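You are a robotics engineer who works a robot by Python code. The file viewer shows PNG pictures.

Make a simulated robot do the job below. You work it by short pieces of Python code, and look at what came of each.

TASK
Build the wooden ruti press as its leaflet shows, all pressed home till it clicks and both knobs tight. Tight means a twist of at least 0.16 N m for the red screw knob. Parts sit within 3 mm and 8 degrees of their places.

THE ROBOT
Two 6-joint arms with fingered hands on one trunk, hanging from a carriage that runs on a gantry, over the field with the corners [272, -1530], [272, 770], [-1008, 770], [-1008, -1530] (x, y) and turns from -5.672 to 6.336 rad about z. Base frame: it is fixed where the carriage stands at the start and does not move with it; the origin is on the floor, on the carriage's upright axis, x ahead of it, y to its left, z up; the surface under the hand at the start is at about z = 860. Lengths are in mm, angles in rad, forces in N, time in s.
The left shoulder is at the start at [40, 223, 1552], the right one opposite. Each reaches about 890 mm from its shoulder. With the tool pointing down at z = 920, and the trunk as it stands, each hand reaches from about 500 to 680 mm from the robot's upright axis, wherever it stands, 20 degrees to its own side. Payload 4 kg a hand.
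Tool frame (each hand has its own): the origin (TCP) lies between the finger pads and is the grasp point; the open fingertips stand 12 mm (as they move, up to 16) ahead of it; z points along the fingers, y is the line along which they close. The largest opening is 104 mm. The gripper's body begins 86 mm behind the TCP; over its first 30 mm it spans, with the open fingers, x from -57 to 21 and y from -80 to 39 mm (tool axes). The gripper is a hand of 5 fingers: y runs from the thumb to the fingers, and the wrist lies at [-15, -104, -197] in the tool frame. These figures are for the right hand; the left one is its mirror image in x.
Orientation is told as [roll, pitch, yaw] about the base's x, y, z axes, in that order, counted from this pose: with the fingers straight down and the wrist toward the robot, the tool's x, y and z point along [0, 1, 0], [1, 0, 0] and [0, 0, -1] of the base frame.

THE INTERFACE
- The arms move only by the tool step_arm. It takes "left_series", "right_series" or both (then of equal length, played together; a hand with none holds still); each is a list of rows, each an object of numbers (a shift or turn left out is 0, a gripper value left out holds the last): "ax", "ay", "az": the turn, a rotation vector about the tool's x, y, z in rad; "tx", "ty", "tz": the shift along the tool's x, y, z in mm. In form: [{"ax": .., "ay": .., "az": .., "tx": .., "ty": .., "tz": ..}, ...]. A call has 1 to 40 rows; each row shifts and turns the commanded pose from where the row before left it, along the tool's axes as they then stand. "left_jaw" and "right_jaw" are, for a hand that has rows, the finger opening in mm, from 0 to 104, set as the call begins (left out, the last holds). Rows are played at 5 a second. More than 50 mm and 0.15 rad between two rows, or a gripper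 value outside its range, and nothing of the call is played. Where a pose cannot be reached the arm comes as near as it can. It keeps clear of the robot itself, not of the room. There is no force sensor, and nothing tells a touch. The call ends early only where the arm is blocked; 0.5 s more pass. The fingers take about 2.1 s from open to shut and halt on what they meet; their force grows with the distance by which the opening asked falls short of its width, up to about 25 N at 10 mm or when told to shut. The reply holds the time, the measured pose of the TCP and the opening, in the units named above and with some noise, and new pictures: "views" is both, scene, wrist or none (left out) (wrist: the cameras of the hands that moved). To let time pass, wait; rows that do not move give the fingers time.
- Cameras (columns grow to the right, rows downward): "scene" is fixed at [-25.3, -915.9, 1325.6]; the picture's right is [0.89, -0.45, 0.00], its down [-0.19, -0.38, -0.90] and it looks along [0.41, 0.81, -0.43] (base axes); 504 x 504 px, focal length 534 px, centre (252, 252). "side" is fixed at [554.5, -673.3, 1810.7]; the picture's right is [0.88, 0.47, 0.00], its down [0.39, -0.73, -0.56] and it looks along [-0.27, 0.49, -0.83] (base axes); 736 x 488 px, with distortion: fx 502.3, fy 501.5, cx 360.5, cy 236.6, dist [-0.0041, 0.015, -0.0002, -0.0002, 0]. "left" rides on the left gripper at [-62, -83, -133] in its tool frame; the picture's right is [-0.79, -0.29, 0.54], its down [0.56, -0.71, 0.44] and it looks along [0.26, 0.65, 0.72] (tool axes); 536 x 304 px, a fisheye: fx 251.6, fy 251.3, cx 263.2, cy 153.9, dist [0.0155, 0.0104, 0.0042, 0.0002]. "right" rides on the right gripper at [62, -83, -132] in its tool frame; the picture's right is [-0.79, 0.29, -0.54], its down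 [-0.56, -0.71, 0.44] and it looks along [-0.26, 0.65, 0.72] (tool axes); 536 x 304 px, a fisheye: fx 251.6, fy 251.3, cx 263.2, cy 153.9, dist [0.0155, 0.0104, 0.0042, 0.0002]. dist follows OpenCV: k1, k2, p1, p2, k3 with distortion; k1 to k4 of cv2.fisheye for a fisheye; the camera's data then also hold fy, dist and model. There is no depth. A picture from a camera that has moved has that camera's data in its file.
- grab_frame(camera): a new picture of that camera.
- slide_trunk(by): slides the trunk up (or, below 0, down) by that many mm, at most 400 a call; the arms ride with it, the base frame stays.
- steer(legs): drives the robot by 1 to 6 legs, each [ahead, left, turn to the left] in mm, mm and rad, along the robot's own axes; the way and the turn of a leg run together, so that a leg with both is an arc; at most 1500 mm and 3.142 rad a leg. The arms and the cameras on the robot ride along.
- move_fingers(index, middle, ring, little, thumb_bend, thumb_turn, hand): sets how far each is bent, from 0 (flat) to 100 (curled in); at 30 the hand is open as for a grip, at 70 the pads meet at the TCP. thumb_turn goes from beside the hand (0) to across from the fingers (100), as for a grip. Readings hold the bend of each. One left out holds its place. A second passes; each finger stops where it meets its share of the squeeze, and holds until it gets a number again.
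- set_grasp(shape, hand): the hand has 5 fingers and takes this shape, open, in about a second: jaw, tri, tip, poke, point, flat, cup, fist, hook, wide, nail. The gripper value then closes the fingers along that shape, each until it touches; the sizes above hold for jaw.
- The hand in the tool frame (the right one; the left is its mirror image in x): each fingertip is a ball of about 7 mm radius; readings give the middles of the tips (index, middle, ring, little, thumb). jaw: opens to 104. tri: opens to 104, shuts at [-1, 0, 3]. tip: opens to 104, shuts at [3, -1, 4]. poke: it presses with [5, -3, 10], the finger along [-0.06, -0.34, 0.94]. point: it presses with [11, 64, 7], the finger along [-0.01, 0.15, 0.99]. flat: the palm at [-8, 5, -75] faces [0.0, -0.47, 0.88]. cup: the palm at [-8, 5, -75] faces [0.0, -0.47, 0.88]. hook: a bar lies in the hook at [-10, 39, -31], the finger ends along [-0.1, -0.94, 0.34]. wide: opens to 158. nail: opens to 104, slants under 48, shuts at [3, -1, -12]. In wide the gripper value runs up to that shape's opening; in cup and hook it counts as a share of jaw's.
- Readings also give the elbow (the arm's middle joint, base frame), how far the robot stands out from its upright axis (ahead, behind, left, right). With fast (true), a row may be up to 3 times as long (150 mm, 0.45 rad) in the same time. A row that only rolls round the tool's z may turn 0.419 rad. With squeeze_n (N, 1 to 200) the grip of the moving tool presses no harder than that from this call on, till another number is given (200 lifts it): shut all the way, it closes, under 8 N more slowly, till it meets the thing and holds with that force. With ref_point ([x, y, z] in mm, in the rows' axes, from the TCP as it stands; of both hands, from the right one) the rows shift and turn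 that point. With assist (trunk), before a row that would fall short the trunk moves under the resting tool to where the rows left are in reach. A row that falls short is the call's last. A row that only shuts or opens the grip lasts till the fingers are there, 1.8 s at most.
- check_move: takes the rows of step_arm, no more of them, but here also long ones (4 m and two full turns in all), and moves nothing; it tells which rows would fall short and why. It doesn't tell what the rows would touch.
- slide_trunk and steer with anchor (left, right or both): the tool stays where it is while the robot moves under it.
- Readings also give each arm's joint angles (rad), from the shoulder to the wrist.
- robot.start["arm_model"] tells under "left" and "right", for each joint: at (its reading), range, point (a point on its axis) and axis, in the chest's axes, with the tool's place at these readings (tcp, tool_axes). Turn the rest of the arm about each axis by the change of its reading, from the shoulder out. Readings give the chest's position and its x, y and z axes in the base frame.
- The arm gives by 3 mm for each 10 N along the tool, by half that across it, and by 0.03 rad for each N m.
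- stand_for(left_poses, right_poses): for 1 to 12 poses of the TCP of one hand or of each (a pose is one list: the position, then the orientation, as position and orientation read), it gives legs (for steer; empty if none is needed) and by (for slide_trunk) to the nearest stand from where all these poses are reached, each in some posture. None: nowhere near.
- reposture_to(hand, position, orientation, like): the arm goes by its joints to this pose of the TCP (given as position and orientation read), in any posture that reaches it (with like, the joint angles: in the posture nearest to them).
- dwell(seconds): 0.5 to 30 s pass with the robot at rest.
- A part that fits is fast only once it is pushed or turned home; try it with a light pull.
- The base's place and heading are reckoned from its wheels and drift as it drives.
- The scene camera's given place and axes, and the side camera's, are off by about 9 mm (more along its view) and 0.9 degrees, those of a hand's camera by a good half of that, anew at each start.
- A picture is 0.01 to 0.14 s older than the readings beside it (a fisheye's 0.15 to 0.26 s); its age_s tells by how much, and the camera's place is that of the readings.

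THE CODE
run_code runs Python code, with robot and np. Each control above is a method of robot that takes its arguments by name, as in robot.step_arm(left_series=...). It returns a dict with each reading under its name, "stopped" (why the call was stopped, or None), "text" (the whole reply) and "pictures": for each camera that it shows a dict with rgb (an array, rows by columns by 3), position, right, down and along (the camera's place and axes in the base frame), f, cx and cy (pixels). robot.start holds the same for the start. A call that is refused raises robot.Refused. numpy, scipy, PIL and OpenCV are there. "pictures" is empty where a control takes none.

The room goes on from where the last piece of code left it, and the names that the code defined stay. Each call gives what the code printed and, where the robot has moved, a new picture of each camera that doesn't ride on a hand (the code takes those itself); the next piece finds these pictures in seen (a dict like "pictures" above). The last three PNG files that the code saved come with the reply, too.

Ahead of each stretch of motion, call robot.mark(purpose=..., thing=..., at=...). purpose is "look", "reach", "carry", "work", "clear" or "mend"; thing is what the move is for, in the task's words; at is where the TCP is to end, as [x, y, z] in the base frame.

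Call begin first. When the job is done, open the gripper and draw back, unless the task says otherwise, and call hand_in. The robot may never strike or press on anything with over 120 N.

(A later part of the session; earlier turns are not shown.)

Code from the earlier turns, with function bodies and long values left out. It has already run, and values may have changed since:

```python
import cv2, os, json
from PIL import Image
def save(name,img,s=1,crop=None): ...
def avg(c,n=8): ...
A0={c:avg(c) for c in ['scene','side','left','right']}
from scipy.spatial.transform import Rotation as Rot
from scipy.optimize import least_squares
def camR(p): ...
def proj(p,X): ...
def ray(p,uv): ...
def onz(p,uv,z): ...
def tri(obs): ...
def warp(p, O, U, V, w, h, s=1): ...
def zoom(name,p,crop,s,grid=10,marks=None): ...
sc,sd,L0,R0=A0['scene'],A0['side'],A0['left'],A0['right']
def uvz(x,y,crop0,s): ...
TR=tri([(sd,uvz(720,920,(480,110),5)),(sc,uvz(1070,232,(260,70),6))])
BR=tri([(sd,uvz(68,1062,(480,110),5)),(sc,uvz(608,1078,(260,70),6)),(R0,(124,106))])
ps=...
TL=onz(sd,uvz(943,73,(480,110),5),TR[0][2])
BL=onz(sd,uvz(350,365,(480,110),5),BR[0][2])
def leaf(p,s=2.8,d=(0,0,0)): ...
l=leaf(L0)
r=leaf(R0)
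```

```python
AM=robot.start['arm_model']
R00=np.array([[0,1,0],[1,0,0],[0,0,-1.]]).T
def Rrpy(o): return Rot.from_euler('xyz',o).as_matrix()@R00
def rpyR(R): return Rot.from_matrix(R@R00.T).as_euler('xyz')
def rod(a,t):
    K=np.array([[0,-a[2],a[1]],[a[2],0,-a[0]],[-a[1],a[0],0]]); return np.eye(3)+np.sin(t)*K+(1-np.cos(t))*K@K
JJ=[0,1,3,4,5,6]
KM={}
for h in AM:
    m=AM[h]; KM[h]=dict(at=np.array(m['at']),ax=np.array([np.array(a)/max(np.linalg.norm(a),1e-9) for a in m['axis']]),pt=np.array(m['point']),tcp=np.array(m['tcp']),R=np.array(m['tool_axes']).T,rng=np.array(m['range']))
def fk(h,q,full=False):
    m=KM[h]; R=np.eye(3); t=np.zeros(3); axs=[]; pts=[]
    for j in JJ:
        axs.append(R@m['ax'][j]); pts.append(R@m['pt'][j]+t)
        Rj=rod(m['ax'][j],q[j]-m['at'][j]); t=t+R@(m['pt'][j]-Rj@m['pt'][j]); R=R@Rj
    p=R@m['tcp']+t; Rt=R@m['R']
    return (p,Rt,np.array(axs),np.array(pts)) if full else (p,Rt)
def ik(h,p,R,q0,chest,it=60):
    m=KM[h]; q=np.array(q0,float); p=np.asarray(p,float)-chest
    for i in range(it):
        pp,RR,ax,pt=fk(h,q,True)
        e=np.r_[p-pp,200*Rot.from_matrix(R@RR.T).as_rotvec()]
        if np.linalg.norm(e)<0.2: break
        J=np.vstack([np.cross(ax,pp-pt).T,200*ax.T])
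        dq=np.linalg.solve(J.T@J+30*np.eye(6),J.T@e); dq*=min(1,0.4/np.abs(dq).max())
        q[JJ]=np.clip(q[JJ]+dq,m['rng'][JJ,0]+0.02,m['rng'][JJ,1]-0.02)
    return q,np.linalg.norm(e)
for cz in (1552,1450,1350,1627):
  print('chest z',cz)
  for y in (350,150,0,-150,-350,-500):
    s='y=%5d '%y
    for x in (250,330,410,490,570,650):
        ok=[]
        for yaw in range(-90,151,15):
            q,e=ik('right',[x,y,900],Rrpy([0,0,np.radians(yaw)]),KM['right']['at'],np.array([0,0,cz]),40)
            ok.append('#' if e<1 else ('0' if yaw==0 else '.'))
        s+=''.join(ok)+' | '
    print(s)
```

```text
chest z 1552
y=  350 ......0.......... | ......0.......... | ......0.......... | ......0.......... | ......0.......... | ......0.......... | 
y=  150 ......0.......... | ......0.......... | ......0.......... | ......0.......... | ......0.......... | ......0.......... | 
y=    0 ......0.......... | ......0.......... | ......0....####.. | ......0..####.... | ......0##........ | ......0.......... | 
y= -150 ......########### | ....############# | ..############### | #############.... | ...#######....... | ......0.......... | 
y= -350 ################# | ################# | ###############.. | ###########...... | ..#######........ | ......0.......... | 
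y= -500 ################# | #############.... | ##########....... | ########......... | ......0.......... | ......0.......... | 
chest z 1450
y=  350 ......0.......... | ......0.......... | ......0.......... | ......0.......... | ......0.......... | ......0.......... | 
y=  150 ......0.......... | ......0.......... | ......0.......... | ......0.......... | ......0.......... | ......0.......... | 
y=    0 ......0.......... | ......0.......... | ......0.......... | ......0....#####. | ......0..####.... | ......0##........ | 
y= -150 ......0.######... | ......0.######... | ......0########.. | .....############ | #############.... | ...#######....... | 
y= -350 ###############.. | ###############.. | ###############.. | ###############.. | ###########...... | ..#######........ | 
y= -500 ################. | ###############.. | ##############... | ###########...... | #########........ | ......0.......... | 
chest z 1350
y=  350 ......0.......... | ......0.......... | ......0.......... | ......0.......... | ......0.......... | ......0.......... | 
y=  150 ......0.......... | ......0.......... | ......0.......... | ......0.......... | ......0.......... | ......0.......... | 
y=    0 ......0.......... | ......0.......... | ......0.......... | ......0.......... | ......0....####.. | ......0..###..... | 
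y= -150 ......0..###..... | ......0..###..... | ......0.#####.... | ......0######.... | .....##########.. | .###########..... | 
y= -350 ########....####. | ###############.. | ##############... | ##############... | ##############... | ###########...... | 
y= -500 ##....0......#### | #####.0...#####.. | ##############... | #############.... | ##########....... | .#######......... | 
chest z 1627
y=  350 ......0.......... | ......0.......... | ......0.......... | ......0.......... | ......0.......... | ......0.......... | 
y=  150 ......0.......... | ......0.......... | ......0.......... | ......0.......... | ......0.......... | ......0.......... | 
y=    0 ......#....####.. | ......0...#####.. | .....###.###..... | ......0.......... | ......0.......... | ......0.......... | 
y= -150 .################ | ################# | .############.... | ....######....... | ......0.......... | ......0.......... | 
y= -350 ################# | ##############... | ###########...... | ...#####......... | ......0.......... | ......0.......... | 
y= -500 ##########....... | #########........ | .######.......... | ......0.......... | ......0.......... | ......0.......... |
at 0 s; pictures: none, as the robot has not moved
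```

```python
r=robot.grab_frame(camera='right'); print([k for k in r])
ps=[robot.grab_frame(camera='right')['pictures']['right'] for i in range(8)]
print(np.array([p['position'] for p in ps])); print(np.array([p['along'] for p in ps]).round(4).tolist())
print([float(np.abs(p['rgb'].astype(float)-ps[0]['rgb']).mean()) for p in ps])
zoom('a.png',R0,(0,30,290,304),4)
zoom('b.png',sd,(255,230,570,470),4)
zoom('c.png',sc,(170,210,480,410),4)
```

```text
['stopped', 'text', 'taken', 'pictures']
[[ 350.4 -303.2 1219.3]
 [ 350.4 -303.2 1219.3]
 [ 350.4 -303.2 1219.3]
 [ 350.4 -303.2 1219.3]
 [ 350.4 -303.2 1219.3]
 [ 350.4 -303.2 1219.3]
 [ 350.4 -303.2 1219.3]
 [ 350.4 -303.2 1219.3]]
[[0.6468, -0.2564, -0.7184], [0.6468, -0.2564, -0.7184], [0.6468, -0.2564, -0.7184], [0.6468, -0.2564, -0.7184], [0.6468, -0.2564, -0.7184], [0.6468, -0.2564, -0.7184], [0.6468, -0.2564, -0.7184], [0.6468, -0.2564, -0.7184]]
[0.0, 1.3811370777690495, 2.1079123297983764, 1.4007757266300078, 2.4642740246137733, 1.2151700379680546, 7.460894540455617, 8.02705223880597]
at 0 s; pictures: a.png, b.png, c.png
```

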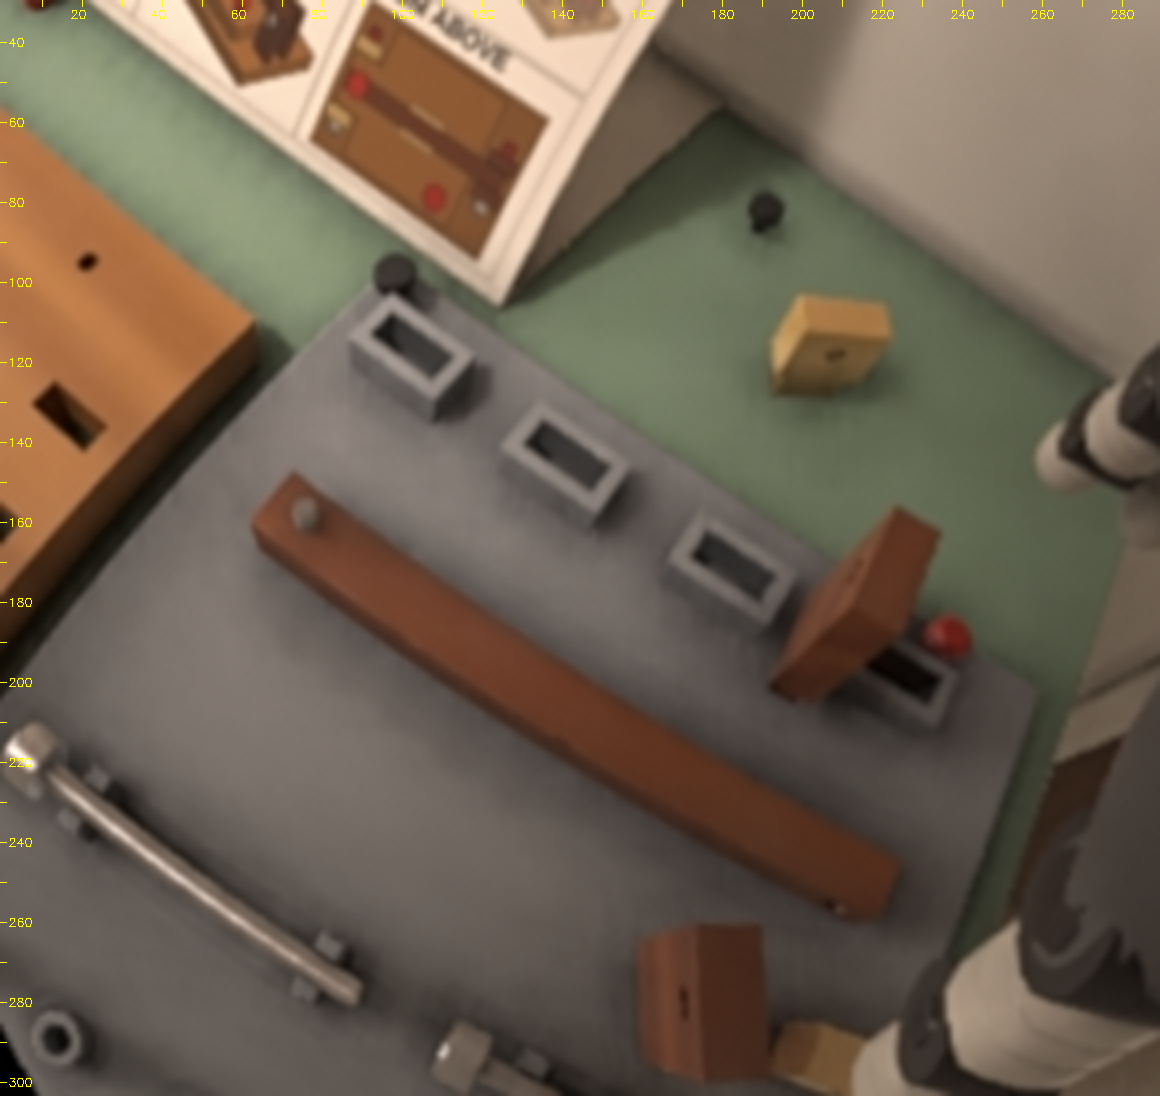

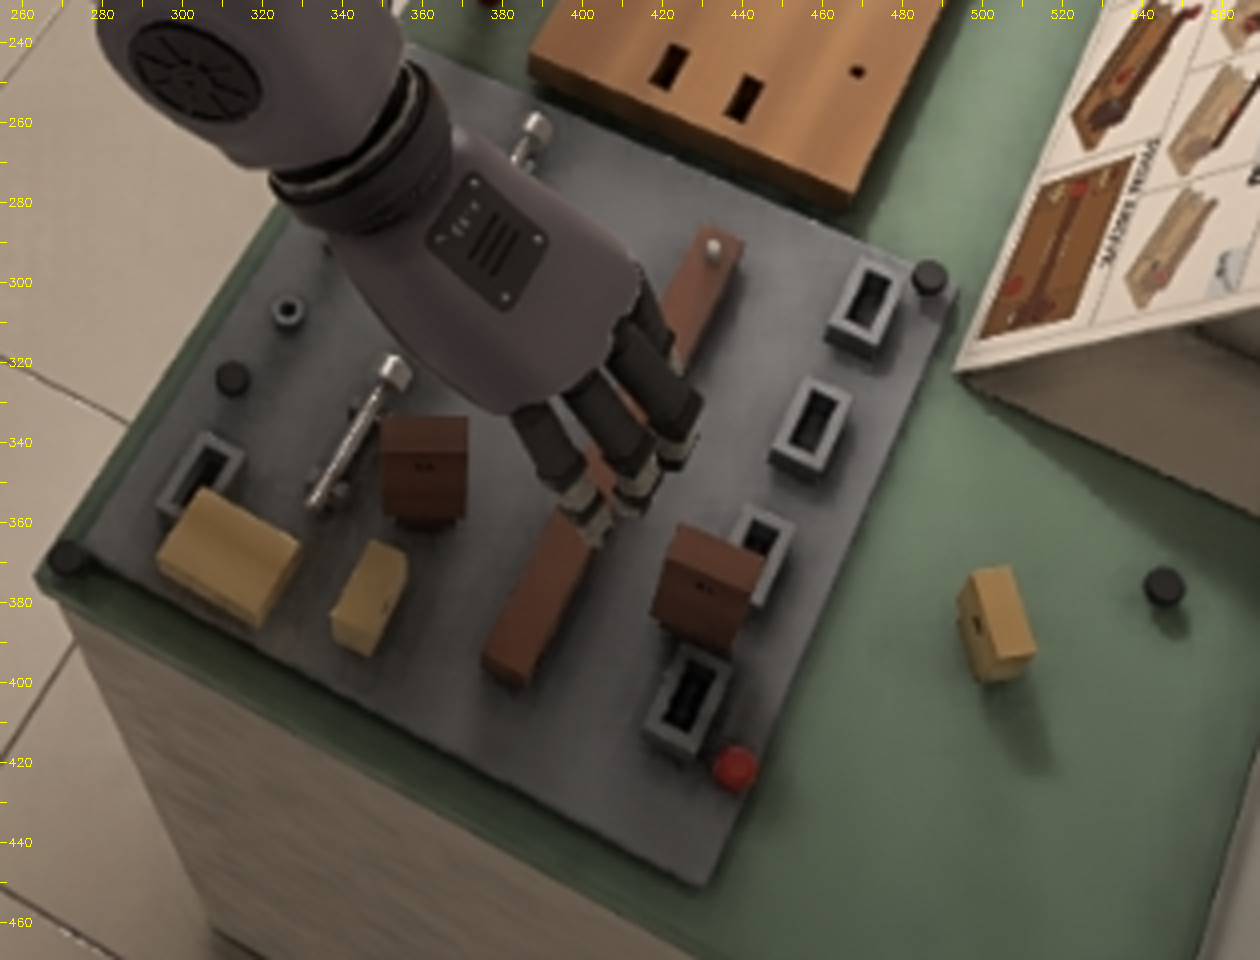

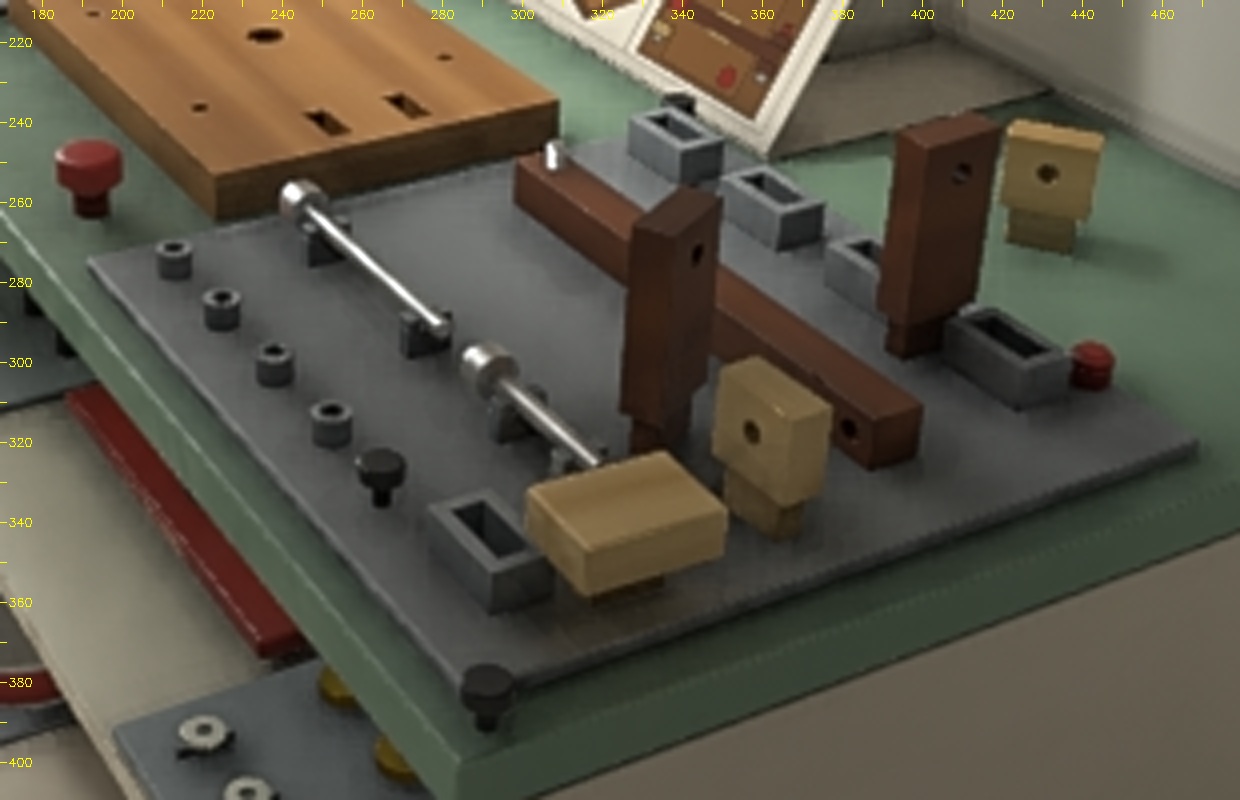

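```python
import pickle
st=robot.start
def toolpose(r,h): return np.array(r[h+'_position'],float),Rrpy(r[h+'_orientation'])
for h,p in (('right',R0),('left',L0)):
    t,R=toolpose(st,h); print(h,(p['position']-t)@R,(R.T@camR(p)).T)
OB=[]  # (view,name,uv,sigma)
def add(view,crop,s,d,sig=0.5):
    for k,v in d.items(): OB.append((view,k,uvz(v[0],v[1],crop,s),v[2] if len(v)>2 else sig))
ps={'c1':((745,683),(138,868)),'c2':((1258,568),(542,1040)),'c3':((430,395),(388,445)),
    'h0':((818,472),(458,717)),'h1':((720,581),(256,768)),'h2':((1087,506),(546,889)),'h3':((559,441),(378,559)),'h4':((903,380),(657,666)),
    'm1':((910,604),(312,884)),'m2':((1030,579),(405,924)),'m3':((577,391),(463,514)),'m4':((793,353),(639,581)),
    't1':((640,297),(590,460)),'t2':((1012,236),(932,586)),'t3':((490,187),(710,246)),'t4':((836,135),(1029,352)),'tm':((743,207),(815,407)),
    'mat2a':((247,463),(271,408)),'knobA':((554,645),(88,757)),'knobB':((420,312),(461,376)),'cap2':((1064,347),(864,707)),'stud2':((663,238),(665,424))}
add('scene',(100,140),6,{k:v[0] for k,v in ps.items()},0.35); add('side',(360,70),5,{k:v[1] for k,v in ps.items()},0.35)
add('side',(360,70),5,{'tg4':(957,268),'tg3':(827,228),'c4':(759,580)}); add('scene',(100,140),6,{'tg3':(560,143),'tg4':(700,123,1.)})
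add('R0',(0,30),4,{'c2':(254,320),'h2':(87,262),'m2':(69.7,415.5),'s1':(412,347),'s2':(566,454),'lv++':(295,472),'lv-+':(251,523),'lv+-':(901,862),'lv--':(881,918),'stud1':(307,513),'pegc':(395,272),'pegd':(766,208),
 'p2a':(897,507),'p2b':(942,532),'p2c':(902,622),'p2d':(856,596),'p1a':(695,925),'p1b':(761,925),'mat+-':(1035,685),'lfBR':(501,307),'cap1':(950,635),'k2a':(801,296),'k2b':(886,304),'k2c':(892,336),'k2d':(804,328)})
add('side',(255,230),4,{'s1':(866,300),'s2':(811,425),'s4':(688,696),'lv++':(744,240),'lv-+':(706,225),'lv+-':(525,672),'lv--':(482,653),'stud1':(714,246),'pegc':(930,275),'pegd':(1165,585),'pega':(232,378),'pegb':(66,557),
 'p2a':(763,558),'p2b':(749,597),'p2c':(666,562),'p2d':(681,524),'p1a':(467,417),'p1b':(467,455),'p1c':(382,456),'p1d':(384,418),'mat+-':(705,884),'lfBR':(955,373),'r4':(288,310),'cap1':(736,766),
 'k2a':(1008,566),'k2b':(1035,654),'k2c':(997,660),'k2d':(971,571),'ba':(203,488),'bb':(302,543),'bc':(262,612),'bd':(158,553)})
add('scene',(170,210),4,{'s1':(676,127),'s2':(771,189),'s4':(1006,335),'lv-+':(515,159),'lv+-':(922,405),'lv--':(874,419),'stud1':(556,145),'pega':(381,461),'pegb':(488,680),'pegc':(680,98,.8),
 'p2a':(975,113),'p2b':(1000,124),'p2c':(918,143),'p2d':(895,131),'p1a':(685,187),'p1b':(722,196),'p1c':(672,235),'p1d':(633,225),'mat+-':(1196,439),'lfBR':(770,156),'r4':(331,410),'cap1':(1094,351),'ba':(527,491),'bb':(664,451),'bc':(727,512),'bd':(587,556)})
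add('L0',(340,0),4,{'t4':(214,887),'t2':(628,578),'tm':(596,959),'tg4':(171,1101),'cap2':(712,548,.8)})
# fixed points: fingertips
FIX={}
for h in ('left','right'):
    t,R=toolpose(st,h)
    for i,f in enumerate(st[h+'_fingertips']): FIX[h[0]+'f%d'%i]=t+R@np.array(f)
add('scene',(260,70),6,{'rf4':(463,692),'rf0':(833,614),'rf1':(897,650),'rf2':(963,655),'rf3':(1035,604)},0.7)
ims=[zoom(None,R0,(200,100,350,304),4,marks=[proj(R0,FIX['rf%d'%i]) for i in range(5)]),zoom(None,L0,(190,100,340,304),4,marks=[proj(L0,FIX['lf%d'%i]) for i in range(5)])]
Image.fromarray(np.hstack(ims)).save('a.png')
ims=[zoom(None,sd,(560,0,660,100),7,marks=[proj(sd,FIX['lf%d'%i]) for i in range(5)]),zoom(None,sc,(180,20,280,120),7,marks=[proj(sc,FIX['lf%d'%i]) for i in range(5)])]
Image.fromarray(np.hstack(ims)).save('b.png')
ims=[zoom(None,sd,(360,300,460,400),7,marks=[proj(sd,FIX['rf%d'%i]) for i in range(5)]),zoom(None,sc,(330,120,450,220),7,marks=[proj(sc,FIX['rf%d'%i]) for i in range(5)])]
Image.fromarray(np.hstack(ims)).save('c.png')
```

```text
right [  61.716  -83.429 -132.383] [[-0.788  0.292 -0.542]
 [-0.56  -0.705  0.434]
 [-0.256  0.646  0.719]]
left [ -60.7    -82.732 -131.617] [[-0.789 -0.289  0.542]
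 [ 0.558 -0.706  0.436]
 [ 0.257  0.647  0.718]]
at 0 s; pictures: a.png, b.png, c.png
```

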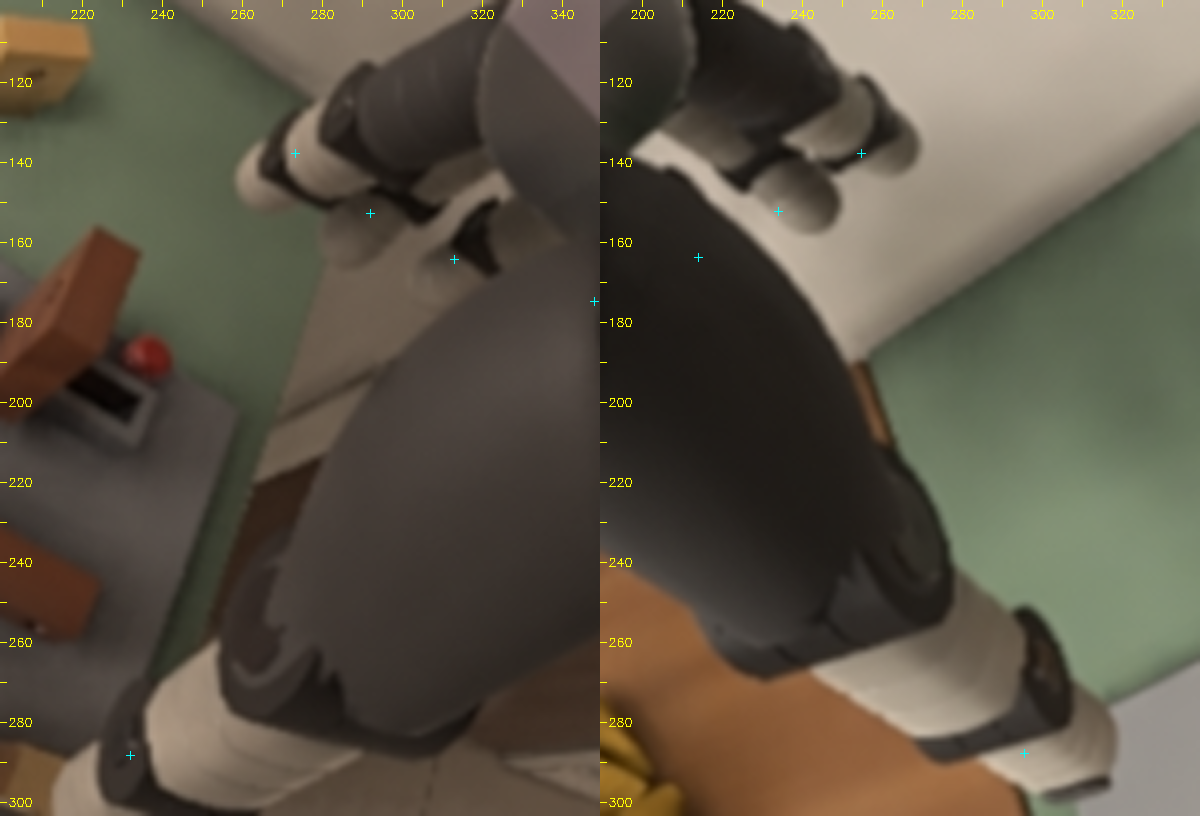

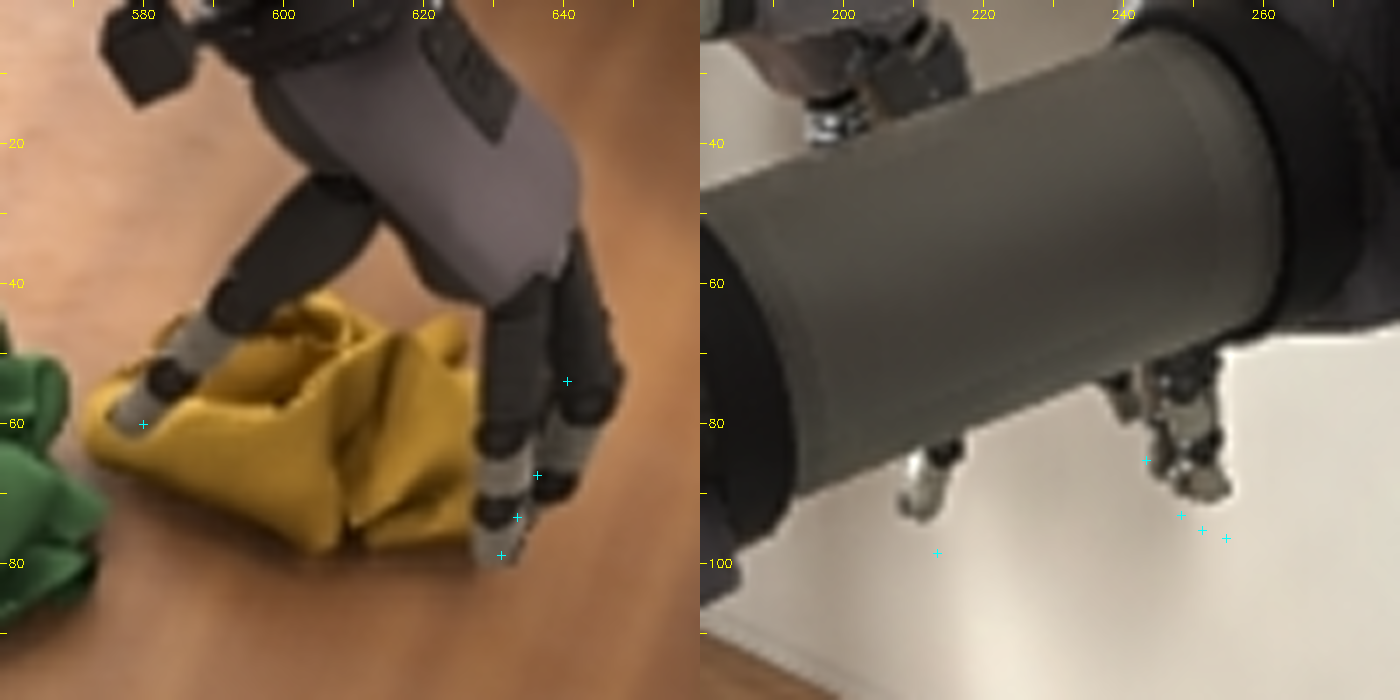

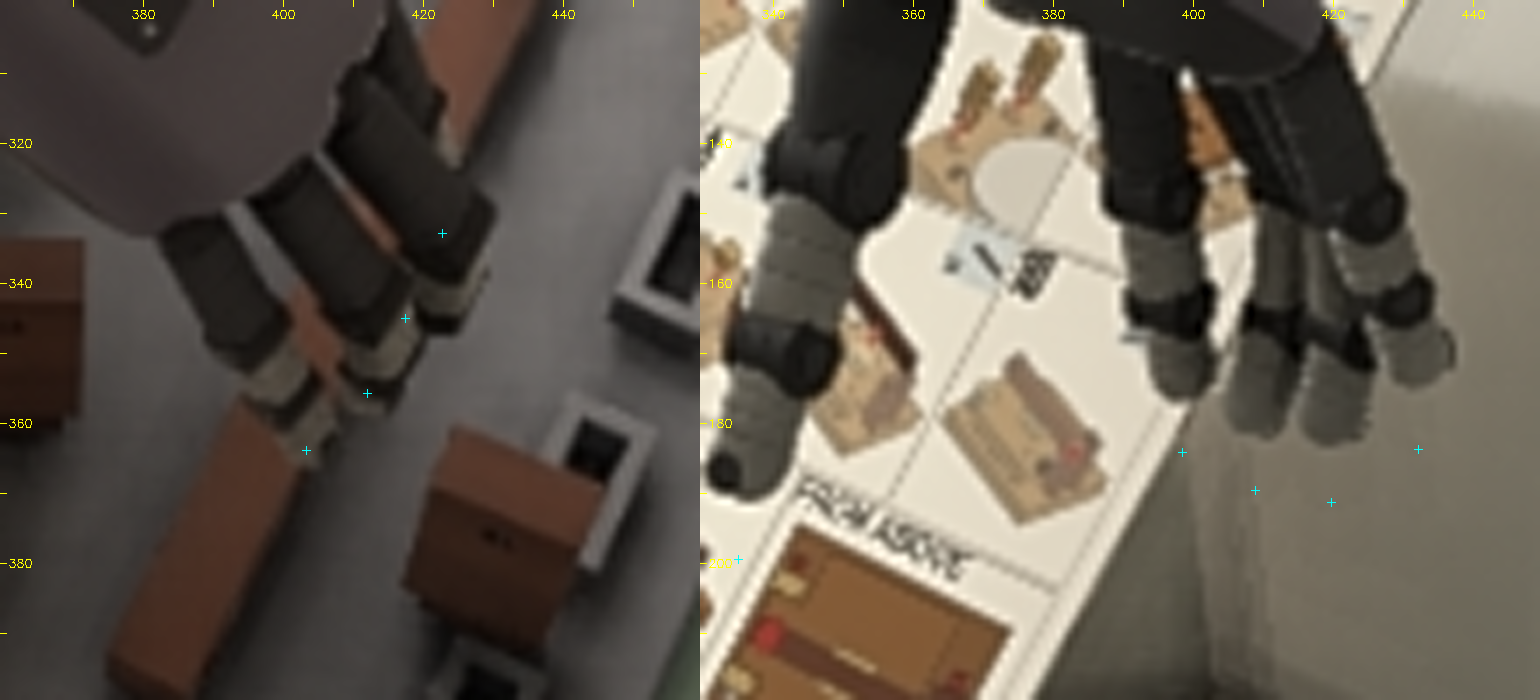

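```python
add('R0',(200,100),4,{'rf0':(271,177),'rf1':(355,232),'rf2':(445,275,1.5)},0.8)
add('L0',(190,100),4,{'lf0':(285,143),'lf1':(207,200),'lf4':(468,745,2)},0.8)
add('side',(560,0),7,{'lf4':(130,420),'lf0':(497,547)},0.6)
add('scene',(180,20),7,{'lf4':(220,503),'lf0':(508,485)},0.6)
add('side',(360,300),7,{'rf3':(305,448)},1.0)
VIEW={'scene':dict(p=sc,cam='scene',stand=None),'side':dict(p=sd,cam='side',stand=None),'R0':dict(p=R0,cam='right',stand=0),'L0':dict(p=L0,cam='left',stand=0)}
CAL={c:np.zeros(6) for c in ('scene','side','left','right')}   # in the camera's own axes: shift, rotvec
STAND={0:np.zeros(3)}   # true = Rz(th)*(X-c)+c+(dx,dy)
SC={0:np.zeros(3)}
def Rz(t): return np.array([[np.cos(t),-np.sin(t),0],[np.sin(t),np.cos(t),0],[0,0,1]])
def corr(p,cal,sv=None,c=None,dv=None):
    R=camR(p); q=dict(p); pos=p['position']+R@cal[:3]; R=R@Rot.from_rotvec(cal[3:]).as_matrix()
    if dv is not None: pos=pos+dv[:3]; R=Rot.from_rotvec(dv[3:]).as_matrix()@R
    if sv is not None:
        Q=Rz(sv[2]); pos=Q@(pos-c)+c+[sv[0],sv[1],0]; R=Q@R
    q['position']=pos; q['right'],q['down'],q['along']=R.T; return q
PT={}
PLANES={'base':['c1','c2','c3','c4','h0','h1','h2','h3','h4','m1','m2','m3','m4'],'lid':['t1','t2','t3','t4','tm','tg3','tg4'],'sock':['s1','s2','s4'],'lev':['lv++','lv-+','lv+-','lv--'],
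 'post':['p1a','p1b','p1c','p1d'],'post2':['p2a','p2b','p2c','p2d'],'blk':['ba','bb','bc','bd'],'k2':['k2a','k2b','k2c','k2d']}
DV={}
def cview(v):
    V=VIEW[v]; s=V['stand']
    return corr(V['p'],CAL[V['cam']],None if s is None else STAND[s],None if s is None else SC[s],DV.get(v))
def BA(verbose=True):
    names=sorted({o[1] for o in OB if o[1] not in FIX and sum(1 for b in OB if b[1]==o[1])+any(o[1] in v for v in PLANES.values())>=2})
    for n in names:
        if n not in PT:
            ob=[(cview(o[0]),o[2]) for o in OB if o[1]==n]
            PT[n]=tri(ob)[0] if len(ob)>1 else onz(*ob[0],890)
    cams=list(CAL); sts=[s for s in STAND if s!=0]; hv=[v for v in VIEW if VIEW[v]['stand'] is not None]
    x0=np.concatenate([CAL[c] for c in cams]+[STAND[s] for s in sts]+[DV.get(v,np.zeros(6)) for v in hv]+[PT[n] for n in names])
    byv={v:[o for o in OB if o[0]==v and (o[1] in FIX or o[1] in names)] for v in VIEW}
    def unpack(x):
        i=0
        for c in cams: CAL[c]=x[i:i+6].copy(); i+=6
        for s in sts: STAND[s]=x[i:i+3].copy(); i+=3
        for v in hv: DV[v]=x[i:i+6].copy(); i+=6
        for n in names: PT[n]=x[i:i+3].copy(); i+=3
    def res(x):
        unpack(x); r=[]
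        for v,os_ in byv.items():
            if not os_: continue
            X=np.array([FIX[o[1]] if o[1] in FIX else PT[o[1]] for o in os_])
            r.append(((proj(cview(v),X)-np.array([o[2] for o in os_]))/np.array([o[3] for o in os_])[:,None]).ravel())
        for c in cams:
            k=1 if c in('scene','side') else 0.55
            r.append(CAL[c]/(k*np.array([6,6,12,.011,.011,.011])))
        for s in sts: r.append(STAND[s]/[8,8,.012])
        for v in hv: r.append(DV[v]/[.5,.5,.5,.0015,.0015,.0015])
        for k,ns in PLANES.items():
            z=np.array([PT[n][2] for n in ns if n in names])
            if len(z): r.append((z-z.mean())/0.2)
        return np.concatenate(r)
    s=least_squares(res,x0,loss='soft_l1',f_scale=2.,x_scale='jac',max_nfev=30); r=res(s.x)
    if verbose:
        print('rms',np.sqrt((r**2).mean()))
        for c in cams: print(c,CAL[c][:3],np.degrees(CAL[c][3:]))
        for s_ in sts: print('stand',s_,STAND[s_])
        for v,os_ in byv.items():
            for o in os_:
                e=proj(cview(v),FIX[o[1]] if o[1] in FIX else PT[o[1]])-o[2]
                if np.linalg.norm(e)>2.5*o[3]: print('  ',v,o[1],e)
    return names
for n in BA(): print(n,PT[n].round(1),end='; ')
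```

```text
rms 0.7242249783435618
scene [-12.029  14.377  -6.569] [-0.264  0.681  0.241]
side [ 1.36  -5.685 -3.229] [-0.328 -0.047  0.209]
left [-5.224  1.554  0.74 ] [-0.13  -0.039  0.125]
right [ 4.052 -4.071  2.703] [ 0.089 -0.109  1.122]
   scene p2c [2.764 0.353]
   scene p1a [-1.453 -0.238]
   side p2c [ 0.553 -1.449]
ba [ 296.9 -414.2  903.2]; bb [ 352.1 -415.5  903.2]; bc [ 351.2 -453.3  903.1]; bd [ 295.2 -452.8  903.1]; c1 [ 319.8 -112.3  887.9]; c2 [ 508.2 -109.9  887.9]; c3 [318.3 169.6 887.9]; c4 [508.5 173.4 888. ]; cap1 [ 569.9 -405.9  879.7]; cap2 [575.9 138.  872.8]; h0 [413.3  30.7 888. ]; h1 [343.7 -39.2 888. ]; h2 [483.3 -38.3 888. ]; h3 [343.1 100.5 888. ]; h4 [483.5 101.3 888. ]; k2a [ 643.9 -277.8  916.9]; k2b [ 667.9 -309.5  916.9]; k2c [ 654.  -319.6  916.9]; k2d [ 630.  -287.2  916.9]; knobA [274.  -71.4 892.9]; knobB [334.1 219.3 901.5]; lfBR [ 592.5 -171.2  863.3]; lv++ [ 470.1 -166.1  891. ]; lv+- [ 468.8 -417.7  891. ]; lv-+ [ 447.1 -166.3  891. ]; lv-- [ 446.6 -418.2  891. ]; m1 [391.2 -83.9 888. ]; m2 [435.6 -83.9 888. ]; m3 [368.3 145.8 888. ]; m4 [458.4 146.1 888. ]; mat+- [ 578.4 -454.7  864.4]; mat2a [250.  184.  867.2]; p1a [ 401.9 -348.4  966.5]; p1b [ 409.7 -363.5  966.6]; p1c [ 376.1 -380.8  966.6]; p1d [ 368.9 -366.   966.5]; p2a [ 544.7 -347.   967.4]; p2b [ 545.5 -363.4  967.4]; p2c [ 508.1 -364.1  967.4]; p2d [ 507.3 -347.9  967.4]; pega [ 274.1 -353.8  887. ]; pegb [ 250.  -467.9  879.6]; pegc [ 561.4 -136.7  887.1]; pegd [ 716.6 -233.9  877.4]; r4 [ 278.3 -306.3  881. ]; s1 [ 538.2 -165.7  887.8]; s2 [ 538.3 -240.2  887.7]; s4 [ 538.1 -390.   887.8]; stud1 [ 457.7 -183.6  903. ]; stud2 [437.6 220.9 916.1]; t1 [413.3 191.  904.9]; t2 [581.3 191.9 904.9]; t3 [414.7 359.7 904.9]; t4 [581.9 361.2 904.9]; tg3 [464.  401.8 904.9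]; tg4 [531.9 403.5 904.9]; tm [497.9 276.8 904.9];
at 0 s; pictures: none, as the robot has not moved
```

```python
SCc,SDc,R0c,L0c=cview('scene'),cview('side'),cview('R0'),cview('L0')
print('stand rear -y',tri([(R0c,uvz(722,108,(0,30),4)),(SCc,uvz(1055,90,(170,210),4))]))
print('stand rear +y',onz(L0c,uvz(185,390,(340,0),4),862))
print('leaf TR',tri([(SDc,uvz(720,920,(480,110),5)),(SCc,uvz(1070,232,(260,70),6))]))
print('wall',[onz(R0c,uvz(*u,(0,30),4),862) for u in ((800,160),(1100,372))],onz(L0c,(258,190),862),onz(SDc,(556,470),862))
print('table corner',tri([(SDc,uvz(33,577,(255,230),4)),(SCc,uvz(460,765,(170,210),4))]))
print('plate',tri([(SDc,uvz(602,144,(360,70),5)),(SCc,uvz(265,204,(100,140),6))]))
print('pin1 head',tri([(SCc,uvz(300,199,(170,210),4)),(SDc,uvz(536,128,(255,230),4)),(R0c,uvz(32,750,(0,30),4))]))
print('pin1 tip',tri([(SCc,uvz(445,328,(170,210),4)),(R0c,uvz(358,995,(0,30),4))]))
print('pin2 head',tri([(SCc,uvz(488,368,(170,210),4)),(SDc,uvz(395,372,(255,230),4)),(R0c,uvz(462,1057,(0,30),4))]))
def top(p,z,x0=220,x1=780,y0=-500,y1=520,s=1.3):
    im=warp(p,[x1,y1,z],[0,-1,0],[-1,0,0],y1-y0,x1-x0,s)
    for y in range(-500,600,50):
        if y0<y<y1: X=int((y1-y)*s); cv2.line(im,(X,0),(X,8),(255,255,0)); cv2.putText(im,str(y),(X-15,22),0,0.4,(255,255,0))
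    for x in range(200,800,50):
        if x0<x<x1: Y=int((x1-x)*s); cv2.line(im,(0,Y),(8,Y),(255,255,0)); cv2.putText(im,str(x),(10,Y+4),0,0.4,(255,255,0))
    return im
Image.fromarray(top(SDc,888)).save('a.png')
```

```text
stand rear -y (array([ 779.46 , -173.632,  861.992]), [array([ 0.3, -0.2]), array([-0.4,  0.3])])
stand rear +y [775.064 248.189 862.   ]
leaf TR (array([ 742.917, -168.212, 1124.128]), [array([0.4, 1.2]), array([-0.9, -0.4])])
wall [array([ 778.623, -226.231,  862.   ]), array([ 777.865, -429.964,  862.   ])] [766.508 535.196 862.   ] [ 782.996 -381.111  862.   ]
table corner (array([ 234.568, -478.944,  859.715]), [array([-0. , -0.3]), array([0.4, 0.2])])
plate (array([333.671, 427.78 , 888.038]), [array([-0., -0.]), array([0., 0.])])
pin1 head (array([ 343.681, -152.369,  887.22 ]), [array([0.6, 0.2]), array([ 0.1, -0.2]), array([-0.7,  0.4])])
pin1 tip (array([ 343.25 , -279.122,  886.006]), [array([-0.4, -0. ]), array([ 0.5, -0.2])])
pin2 head (array([ 343.251, -313.711,  885.947]), [array([ 0. , -0.1]), array([-0.7,  0.2]), array([-0.3, -1.1])])
at 0 s; pictures: a.png
```

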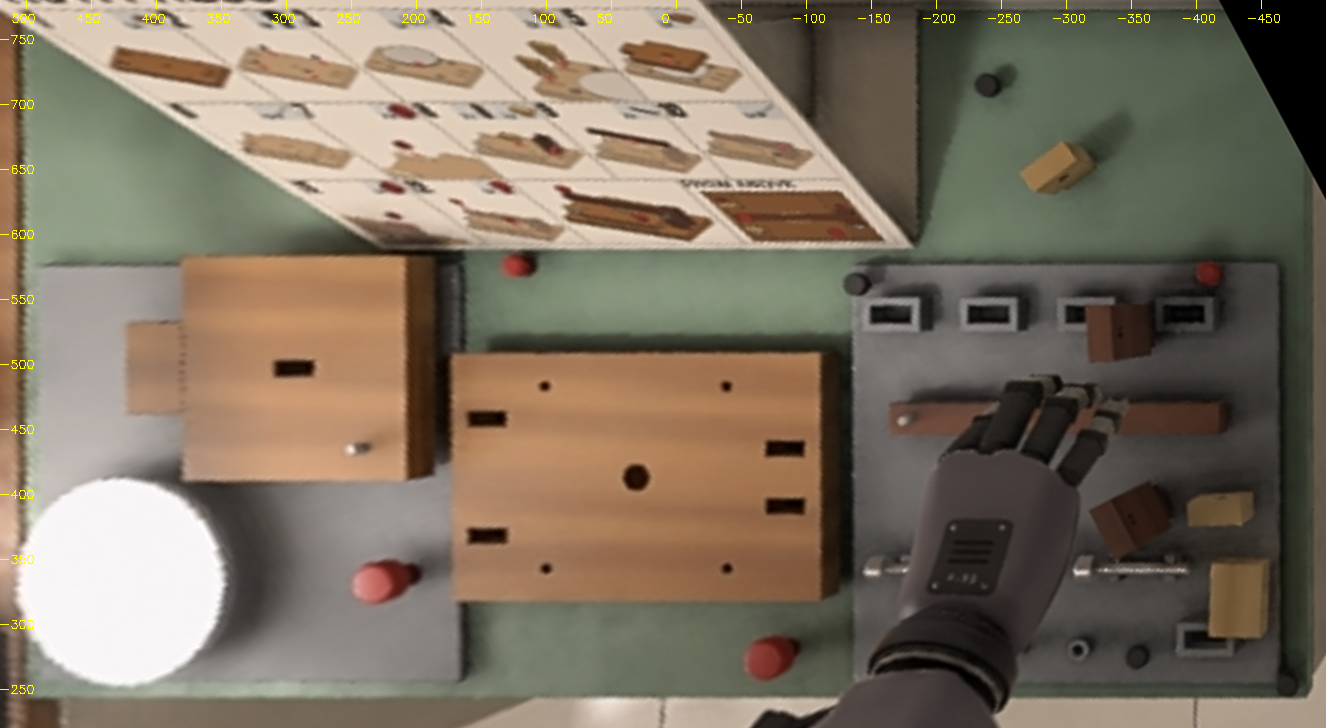

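```python
def ika(h,p,R,stand,q0=None,it=40):
    # stand=(x,y,heading,chest z)
    Q=Rz(stand[2]); pl=Q.T@(np.asarray(p,float)-[stand[0],stand[1],0])
    return ik(h,pl,Q.T@R,KM[h]['at'] if q0 is None else q0,np.array([0,0,stand[3]]),it)
def margin(h,q): return np.minimum(q-KM[h]['rng'][:,0],KM[h]['rng'][:,1]-q)[JJ].min()
def yawmap(h,p,stand,yaws=range(-90,151,15),tilt=np.eye(3)):
    s=''; 
    for yaw in yaws:
        q,e=ika(h,p,Rrpy([0,0,np.radians(yaw)])@tilt,stand)
        s+=('#' if margin(h,q)>0.08 and q[3]>0.35 else '+') if e<1 else ('0' if yaw==0 else '.')
    return s
TG={'a':(274,-354,885),'b':(250,-468,878),'c':(561,-137,885),'d':(717,-234,878),'h1':(344,-39,900),'h2':(483,-38,900),'h3':(343,100,900),'h4':(483,101,900),'m3':(368,146,920),'m4':(458,146,920),'k1':(362,-432,910),'k2':(649,-298,910)}
print(' '*30,' '.join('%-17s'%k for k in list(TG)[:6]))
for stand in [(100,200,0,1480),(150,200,0,1480),(200,250,0,1450),(100,100,0.3,1480),(50,50,0.5,1480),(100,50,0.5,1500),(150,100,0.4,1500),(100,0,0.7,1500)]:
    print(stand)
    o=[k+':'+yawmap('right',p,stand) for k,p in TG.items()]
    print('   ',' '.join(o[:6])); print('   ',' '.join(o[6:]))
```

```text
a                 b                 c                 d                 h1                h2               
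(100, 200, 0, 1480)
    a:#####.########### b:####.###......... c:###############.. d:...+###.......... h1:...+###########.. h2:++#############..
    h3:......0...+###+.. h4:......0.+######+. m3:......0.......... m4:......0....+++++. k1:############..... k2:#########........
(150, 200, 0, 1480)
    a:#####.0#...###### b:###..###+........ c:################+ d:.########........ h1:...+###########.. h2:+++###########+..
    h3:......0...+###+.. h4:......0..+#####.. m3:......0.......... m4:......0.......... k1:#####.0#.######+. k2:##########.......
(200, 250, 0, 1450)
    a:+.....0.+####.### b:+....##.......... c:###############.. d:##########....... h1:++##############. h2:##############+..
    h3:......0.+#####... h4:......0.######... m3:......0.....+.... m4:......0...++#+... k1:#+....####....... k2:###########......
(100, 100, 0.3, 1480)
    a:##+...0....+##### b:+.....0.+######## c:################+ d:###########...... h1:......0#########. h2:++++############.
    h3:......0......+... h4:......0..+######+ m3:......0.......... m4:......0.....++++. k1:##+...0..+###.### k2:#############....
(50, 50, 0.5, 1480)
    a:##+...0......+### b:......0...+#.#### c:################# d:###########...... h1:......0########## h2:#################
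    h3:......0....+####+ h4:......0.+######## m3:......0......++++ m4:......0...+###### k1:#+....0....+##### k2:#############....
(100, 50, 0.5, 1500)
    a:##+...0......+#+# b:......0..++#.#### c:################# d:############..... h1:......0.######### h2:#################
    h3:......0......++++ h4:......0..+####### m3:......0.......... m4:......0....+##### k1:#+....0....+##### k2:###############..
(150, 100, 0.4, 1500)
    a:+.....0.......### b:......0.######### c:################# d:############..... h1:.....+++######### h2:++++############+
    h3:......0......++.. h4:......0..+######+ m3:......0.......... m4:......0.....+###+ k1:+.....0...+###### k2:#################
(100, 0, 0.7, 1500)
    a:++....0.......... b:......0.......... c:################# d:#############.... h1:......0..######## h2:#################
    h3:......0......+##+ h4:......0.+######## m3:......0.......+++ m4:......0....###### k1:......0.......... k2:#################
at 0 s; pictures: none, as the robot has not moved
```

```python
from scipy.spatial.transform import Slerp
CUR={'stand':0,'r':robot.start}
CMD={'left':[np.array([592.5,424.7,1088.]),R00.copy()],'right':[np.array([433.4,-365.5,1088.]),R00.copy()]}  # odometry frame
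LOG=[]
def o2w(p,R=None):
    s=CUR['stand']; sv=STAND[s]; Q=Rz(sv[2]); pw=Q@(np.asarray(p,float)-SC[s])+SC[s]+[sv[0],sv[1],0]
    return pw if R is None else (pw,Q@R)
def w2o(p,R=None):
    s=CUR['stand']; sv=STAND[s]; Q=Rz(sv[2]); po=Q.T@(np.asarray(p,float)-SC[s]-[sv[0],sv[1],0])+SC[s]
    return po if R is None else (po,Q.T@R)
def Y(yaw,pitch=0,roll=0):
    # yaw about z, after a lean about the tool's own x (pitch) and y (roll), degrees
    return Rrpy([0,0,np.radians(yaw)])@Rot.from_euler('XY',np.radians([pitch,roll])).as_matrix()
def plan(p0,R0_,wps,acc=450.,blend=25.,wmax=0.62,n=None):
    Ps=[np.asarray(p0,float)]+[np.asarray(w[0],float) for w in wps]; Rs=[R0_]+[w[1] for w in wps]; vs=[w[2] if len(w)>2 else 220. for w in wps]
    K=len(wps); rv=[Rot.from_matrix(Rs[i].T@Rs[i+1]).as_rotvec() for i in range(K)]
    Ls=np.array([max(np.linalg.norm(Ps[i+1]-Ps[i]),np.linalg.norm(rv[i])*vs[i]/wmax,1e-3) for i in range(K)]); S=np.r_[0,np.cumsum(Ls)]
    bl=[0]+[min(wps[i-1][3] if len(wps[i-1])>3 else blend,Ls[i-1]/2,Ls[i]/2) for i in range(1,K)]+[0]
    def ramp(x,b): return max(x,0) if b<1e-6 or abs(x)>=b else (x+b)**2/(4*b)
    def at(s):
        p=Ps[0].copy(); R=Rs[0]
        for i in range(K):
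            f=(ramp(s-S[i],bl[i])-ramp(s-S[i+1],bl[i+1]))/Ls[i]
            if f>0: p=p+f*(Ps[i+1]-Ps[i]); R=R@Rot.from_rotvec(f*rv[i]).as_matrix()
        return p,R
    s=np.linspace(0,S[-1],400); ds=s[1]; v=np.array([vs[min(np.searchsorted(S,x,'right')-1,K-1)] for x in s],float); v[0]=v[-1]=0
    for i in range(1,400): v[i]=min(v[i],np.sqrt(v[i-1]**2+2*acc*ds))
    for i in range(398,-1,-1): v[i]=min(v[i],np.sqrt(v[i+1]**2+2*acc*ds))
    T=np.r_[0,np.cumsum(2*ds/(v[1:]+v[:-1]))]
    N=n or max(1,int(np.ceil(T[-1]/0.2)))
    return [at(np.interp(T[-1]*k/N,T,s)) for k in range(1,N+1)]
def torows(p,R,poses):
    rows=[]
    for q,Q in poses:
        t=R.T@(q-p); a=Rot.from_matrix(R.T@Q).as_rotvec()
        rows.append(dict(ax=float(a[0]),ay=float(a[1]),az=float(a[2]),tx=float(t[0]),ty=float(t[1]),tz=float(t[2]))); p,R=q,Q
    return rows
def meas(h,r=None): return o2w(*toolpose(r or CUR['r'],h))
def cmdw(h): return o2w(*CMD[h])
def report(r,hs):
    CUR['r']=r; LOG.append({k:v for k,v in r.items() if k not in('pictures','text')})
    for h in hs:
        p,R=meas(h); c,C=cmdw(h)
        print('%s t=%.1f pos %s err %s roterr %s w %.1f chest %.0f%s'%(h[0],r['clock'],p.round(1),(p-c).round(1),np.degrees(Rot.from_matrix(R@C.T).as_rotvec()).round(2),r[h+'_gripper_width'],r['chest position'][2],' STOP '+str(r['stopped']) if r['stopped'] else ''))
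def go(right=None,left=None,rj=None,lj=None,sq=None,dry=False,hold=0,check=True,**kw):
    W={h:[w2o(w[0],w[1])+tuple(w[2:]) for w in ws] for h,ws in (('right',right),('left',left)) if ws}
    n=max(len(plan(*CMD[h],W[h],**kw)) for h in W)
    PS={h:plan(*CMD[h],W[h],n=n,**kw) for h in W}
    for h in PS: PS[h]+= [PS[h][-1]]*hold
    n+=hold
    for k in range(0,n,40):
        a={h+'_series':torows(*CMD[h],PS[h][k:k+40]) for h in W}
        if check or dry:
            c=robot.check_move(**a)
            if dry: print(n,'rows',c['text']); return PS
            if not okmove(c): print('NOT PLAYED',c['text']); raise RuntimeError('check')
        if rj is not None and right: a['right_jaw']=float(rj)
        if lj is not None and left: a['left_jaw']=float(lj)
        if sq is not None: a['squeeze_n']=sq
        r=robot.step_arm(**a)
        for h in W: CMD[h]=[x.copy() for x in PS[h][k:k+40][-1]]
        report(r,list(W))
        if r['stopped']: print(r['text']); raise RuntimeError('stopped')
    return r
def snap(h,name,n=5):
    p=avg(h,n); VIEW[name]=dict(p=p,cam=h,stand=CUR['stand'],tool=toolpose(CUR['r'],h),cmd=[x.copy() for x in CMD[h]],tips=CUR['r'][h+'_fingertips']); return cview(name)
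a=go(right=[([330,-345,1010],Y(15))],left=[([380,310,1095],Y(0))],dry=True)
print(robot.check_move(right_series=[dict(ty=600)]))
```

```text
8 rows every row is in reach
left fingertips at the last pose, as now bent (base frame): [[438.0, 299.0, 1092.0], [439.0, 320.0, 1091.0], [439.0, 341.0, 1095.0], [435.0, 365.0, 1113.0], [321.0, 310.0, 1093.0]]
right fingertips at the last pose, as now bent (base frame): [[383.0, -320.0, 1007.0], [390.0, -340.0, 1006.0], [395.0, -360.0, 1010.0], [397.0, -384.0, 1028.0], [273.0, -360.0, 1008.0]]
{'stopped': None, 'text': 'right hand would fall short: row 1 (row 1: the arm is stretched; short by 308.0 mm and 0.0 rad; no clear posture reaches the last pose from here; with assist the robot looks for a place from which the rows are in reach)\nright fingertips at the last pose, as now bent (base frame): [[1091.0, -354.0, 1085.0], [1092.0, -375.0, 1084.0], [1092.0, -396.0, 1088.0], [1088.0, -420.0, 1106.0], [974.0, -365.0, 1086.0]]', 'right hand would fall short': 'row 1 (row 1: the arm is stretched; short by 308.0 mm and 0.0 rad; no clear posture reaches the last pose from here; with assist the robot looks for a place from which the rows are in reach)', 'right fingertips at the last pose, as now bent (base frame)': [[1091.0, -354.0, 1085.0], [1092.0, -375.0, 1084.0], [1092.0, -396.0, 1088.0], [1088.0, -420.0, 1106.0], [974.0, -365.0, 1086.0]], 'pictures': {}}
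at 0 s; pictures: scene, side
```

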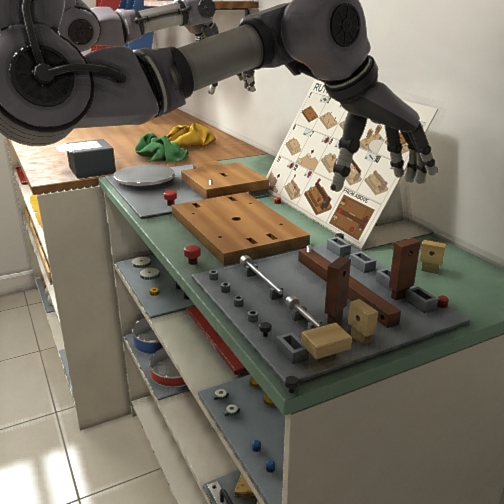

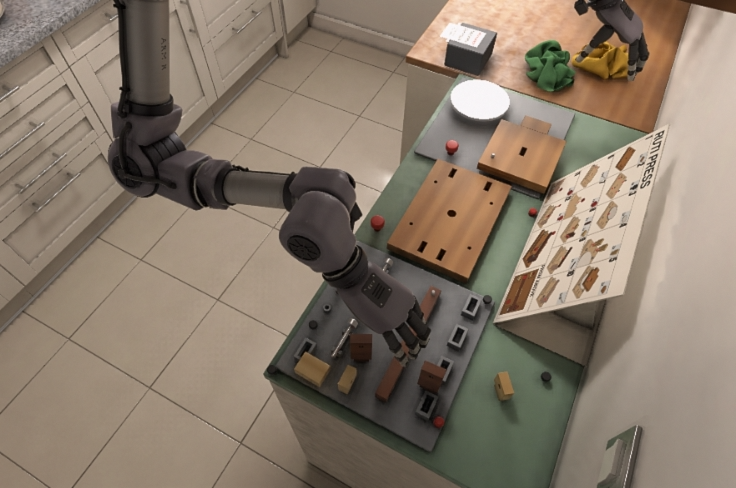

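```python
def okmove(c): return 'would fall short' not in c['text']
robot.mark(purpose='reach',thing='black peg',at=[274,-354,885])
r=robot.set_grasp(shape='tri',hand='right'); report(r,['right']); print(r['right_fingertips'],r['right_bend'])
r=go(right=[([290,-354,1005],Y(-10))],left=[([390,290,1090],Y(-35))],rj=38)
print(r['right_fingertips'],r['right_bend'])
R1=snap('right','R1'); L1=snap('left','L1')
def known(p,names=None):
    out=[]
    for n,X in PT.items():
        if names and n not in names: continue
        if (X-p['position'])@p['along']>0: out.append(proj(p,X))
    return out
zoom('a.png',R1,(0,0,400,304),3,marks=known(R1)); zoom('b.png',L1,(136,0,536,304),3,marks=known(L1))
```

```text
r t=0.9 pos [ 433.9 -365.1 1087. ] err [ 0.5  0.4 -1. ] roterr [-0.   -0.06 -0.06] w 103.7 chest 1552
[[11.1, 57.9, 2.2], [-10.0, 58.8, 4.1], [-26.5, -7.1, -50.1], [-42.5, -11.3, -56.0], [-0.1, -59.1, 2.9]] [30.0, 30.0, 92.0, 92.0, 30.0, 98.0]
r t=3.0 pos [ 290.2 -353.1 1005.5] err [0.2 0.9 0.5] roterr [-0.08 -0.1   0.2 ] w 35.4 chest 1552
l t=3.0 pos [ 389.7  288.8 1088.9] err [-0.3 -1.2 -1.1] roterr [-0.08 -0.22 -0.06] w 103.6 chest 1552
[[7.8, 26.0, 3.5], [-10.2, 26.2, 5.0], [-25.6, -6.9, -55.9], [-42.2, -9.9, -61.9], [-0.1, -27.0, 3.0]] [55.0, 56.0, 95.0, 96.0, 56.0, 100.0]
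at 3 s; pictures: scene, side, a.png, b.png
```

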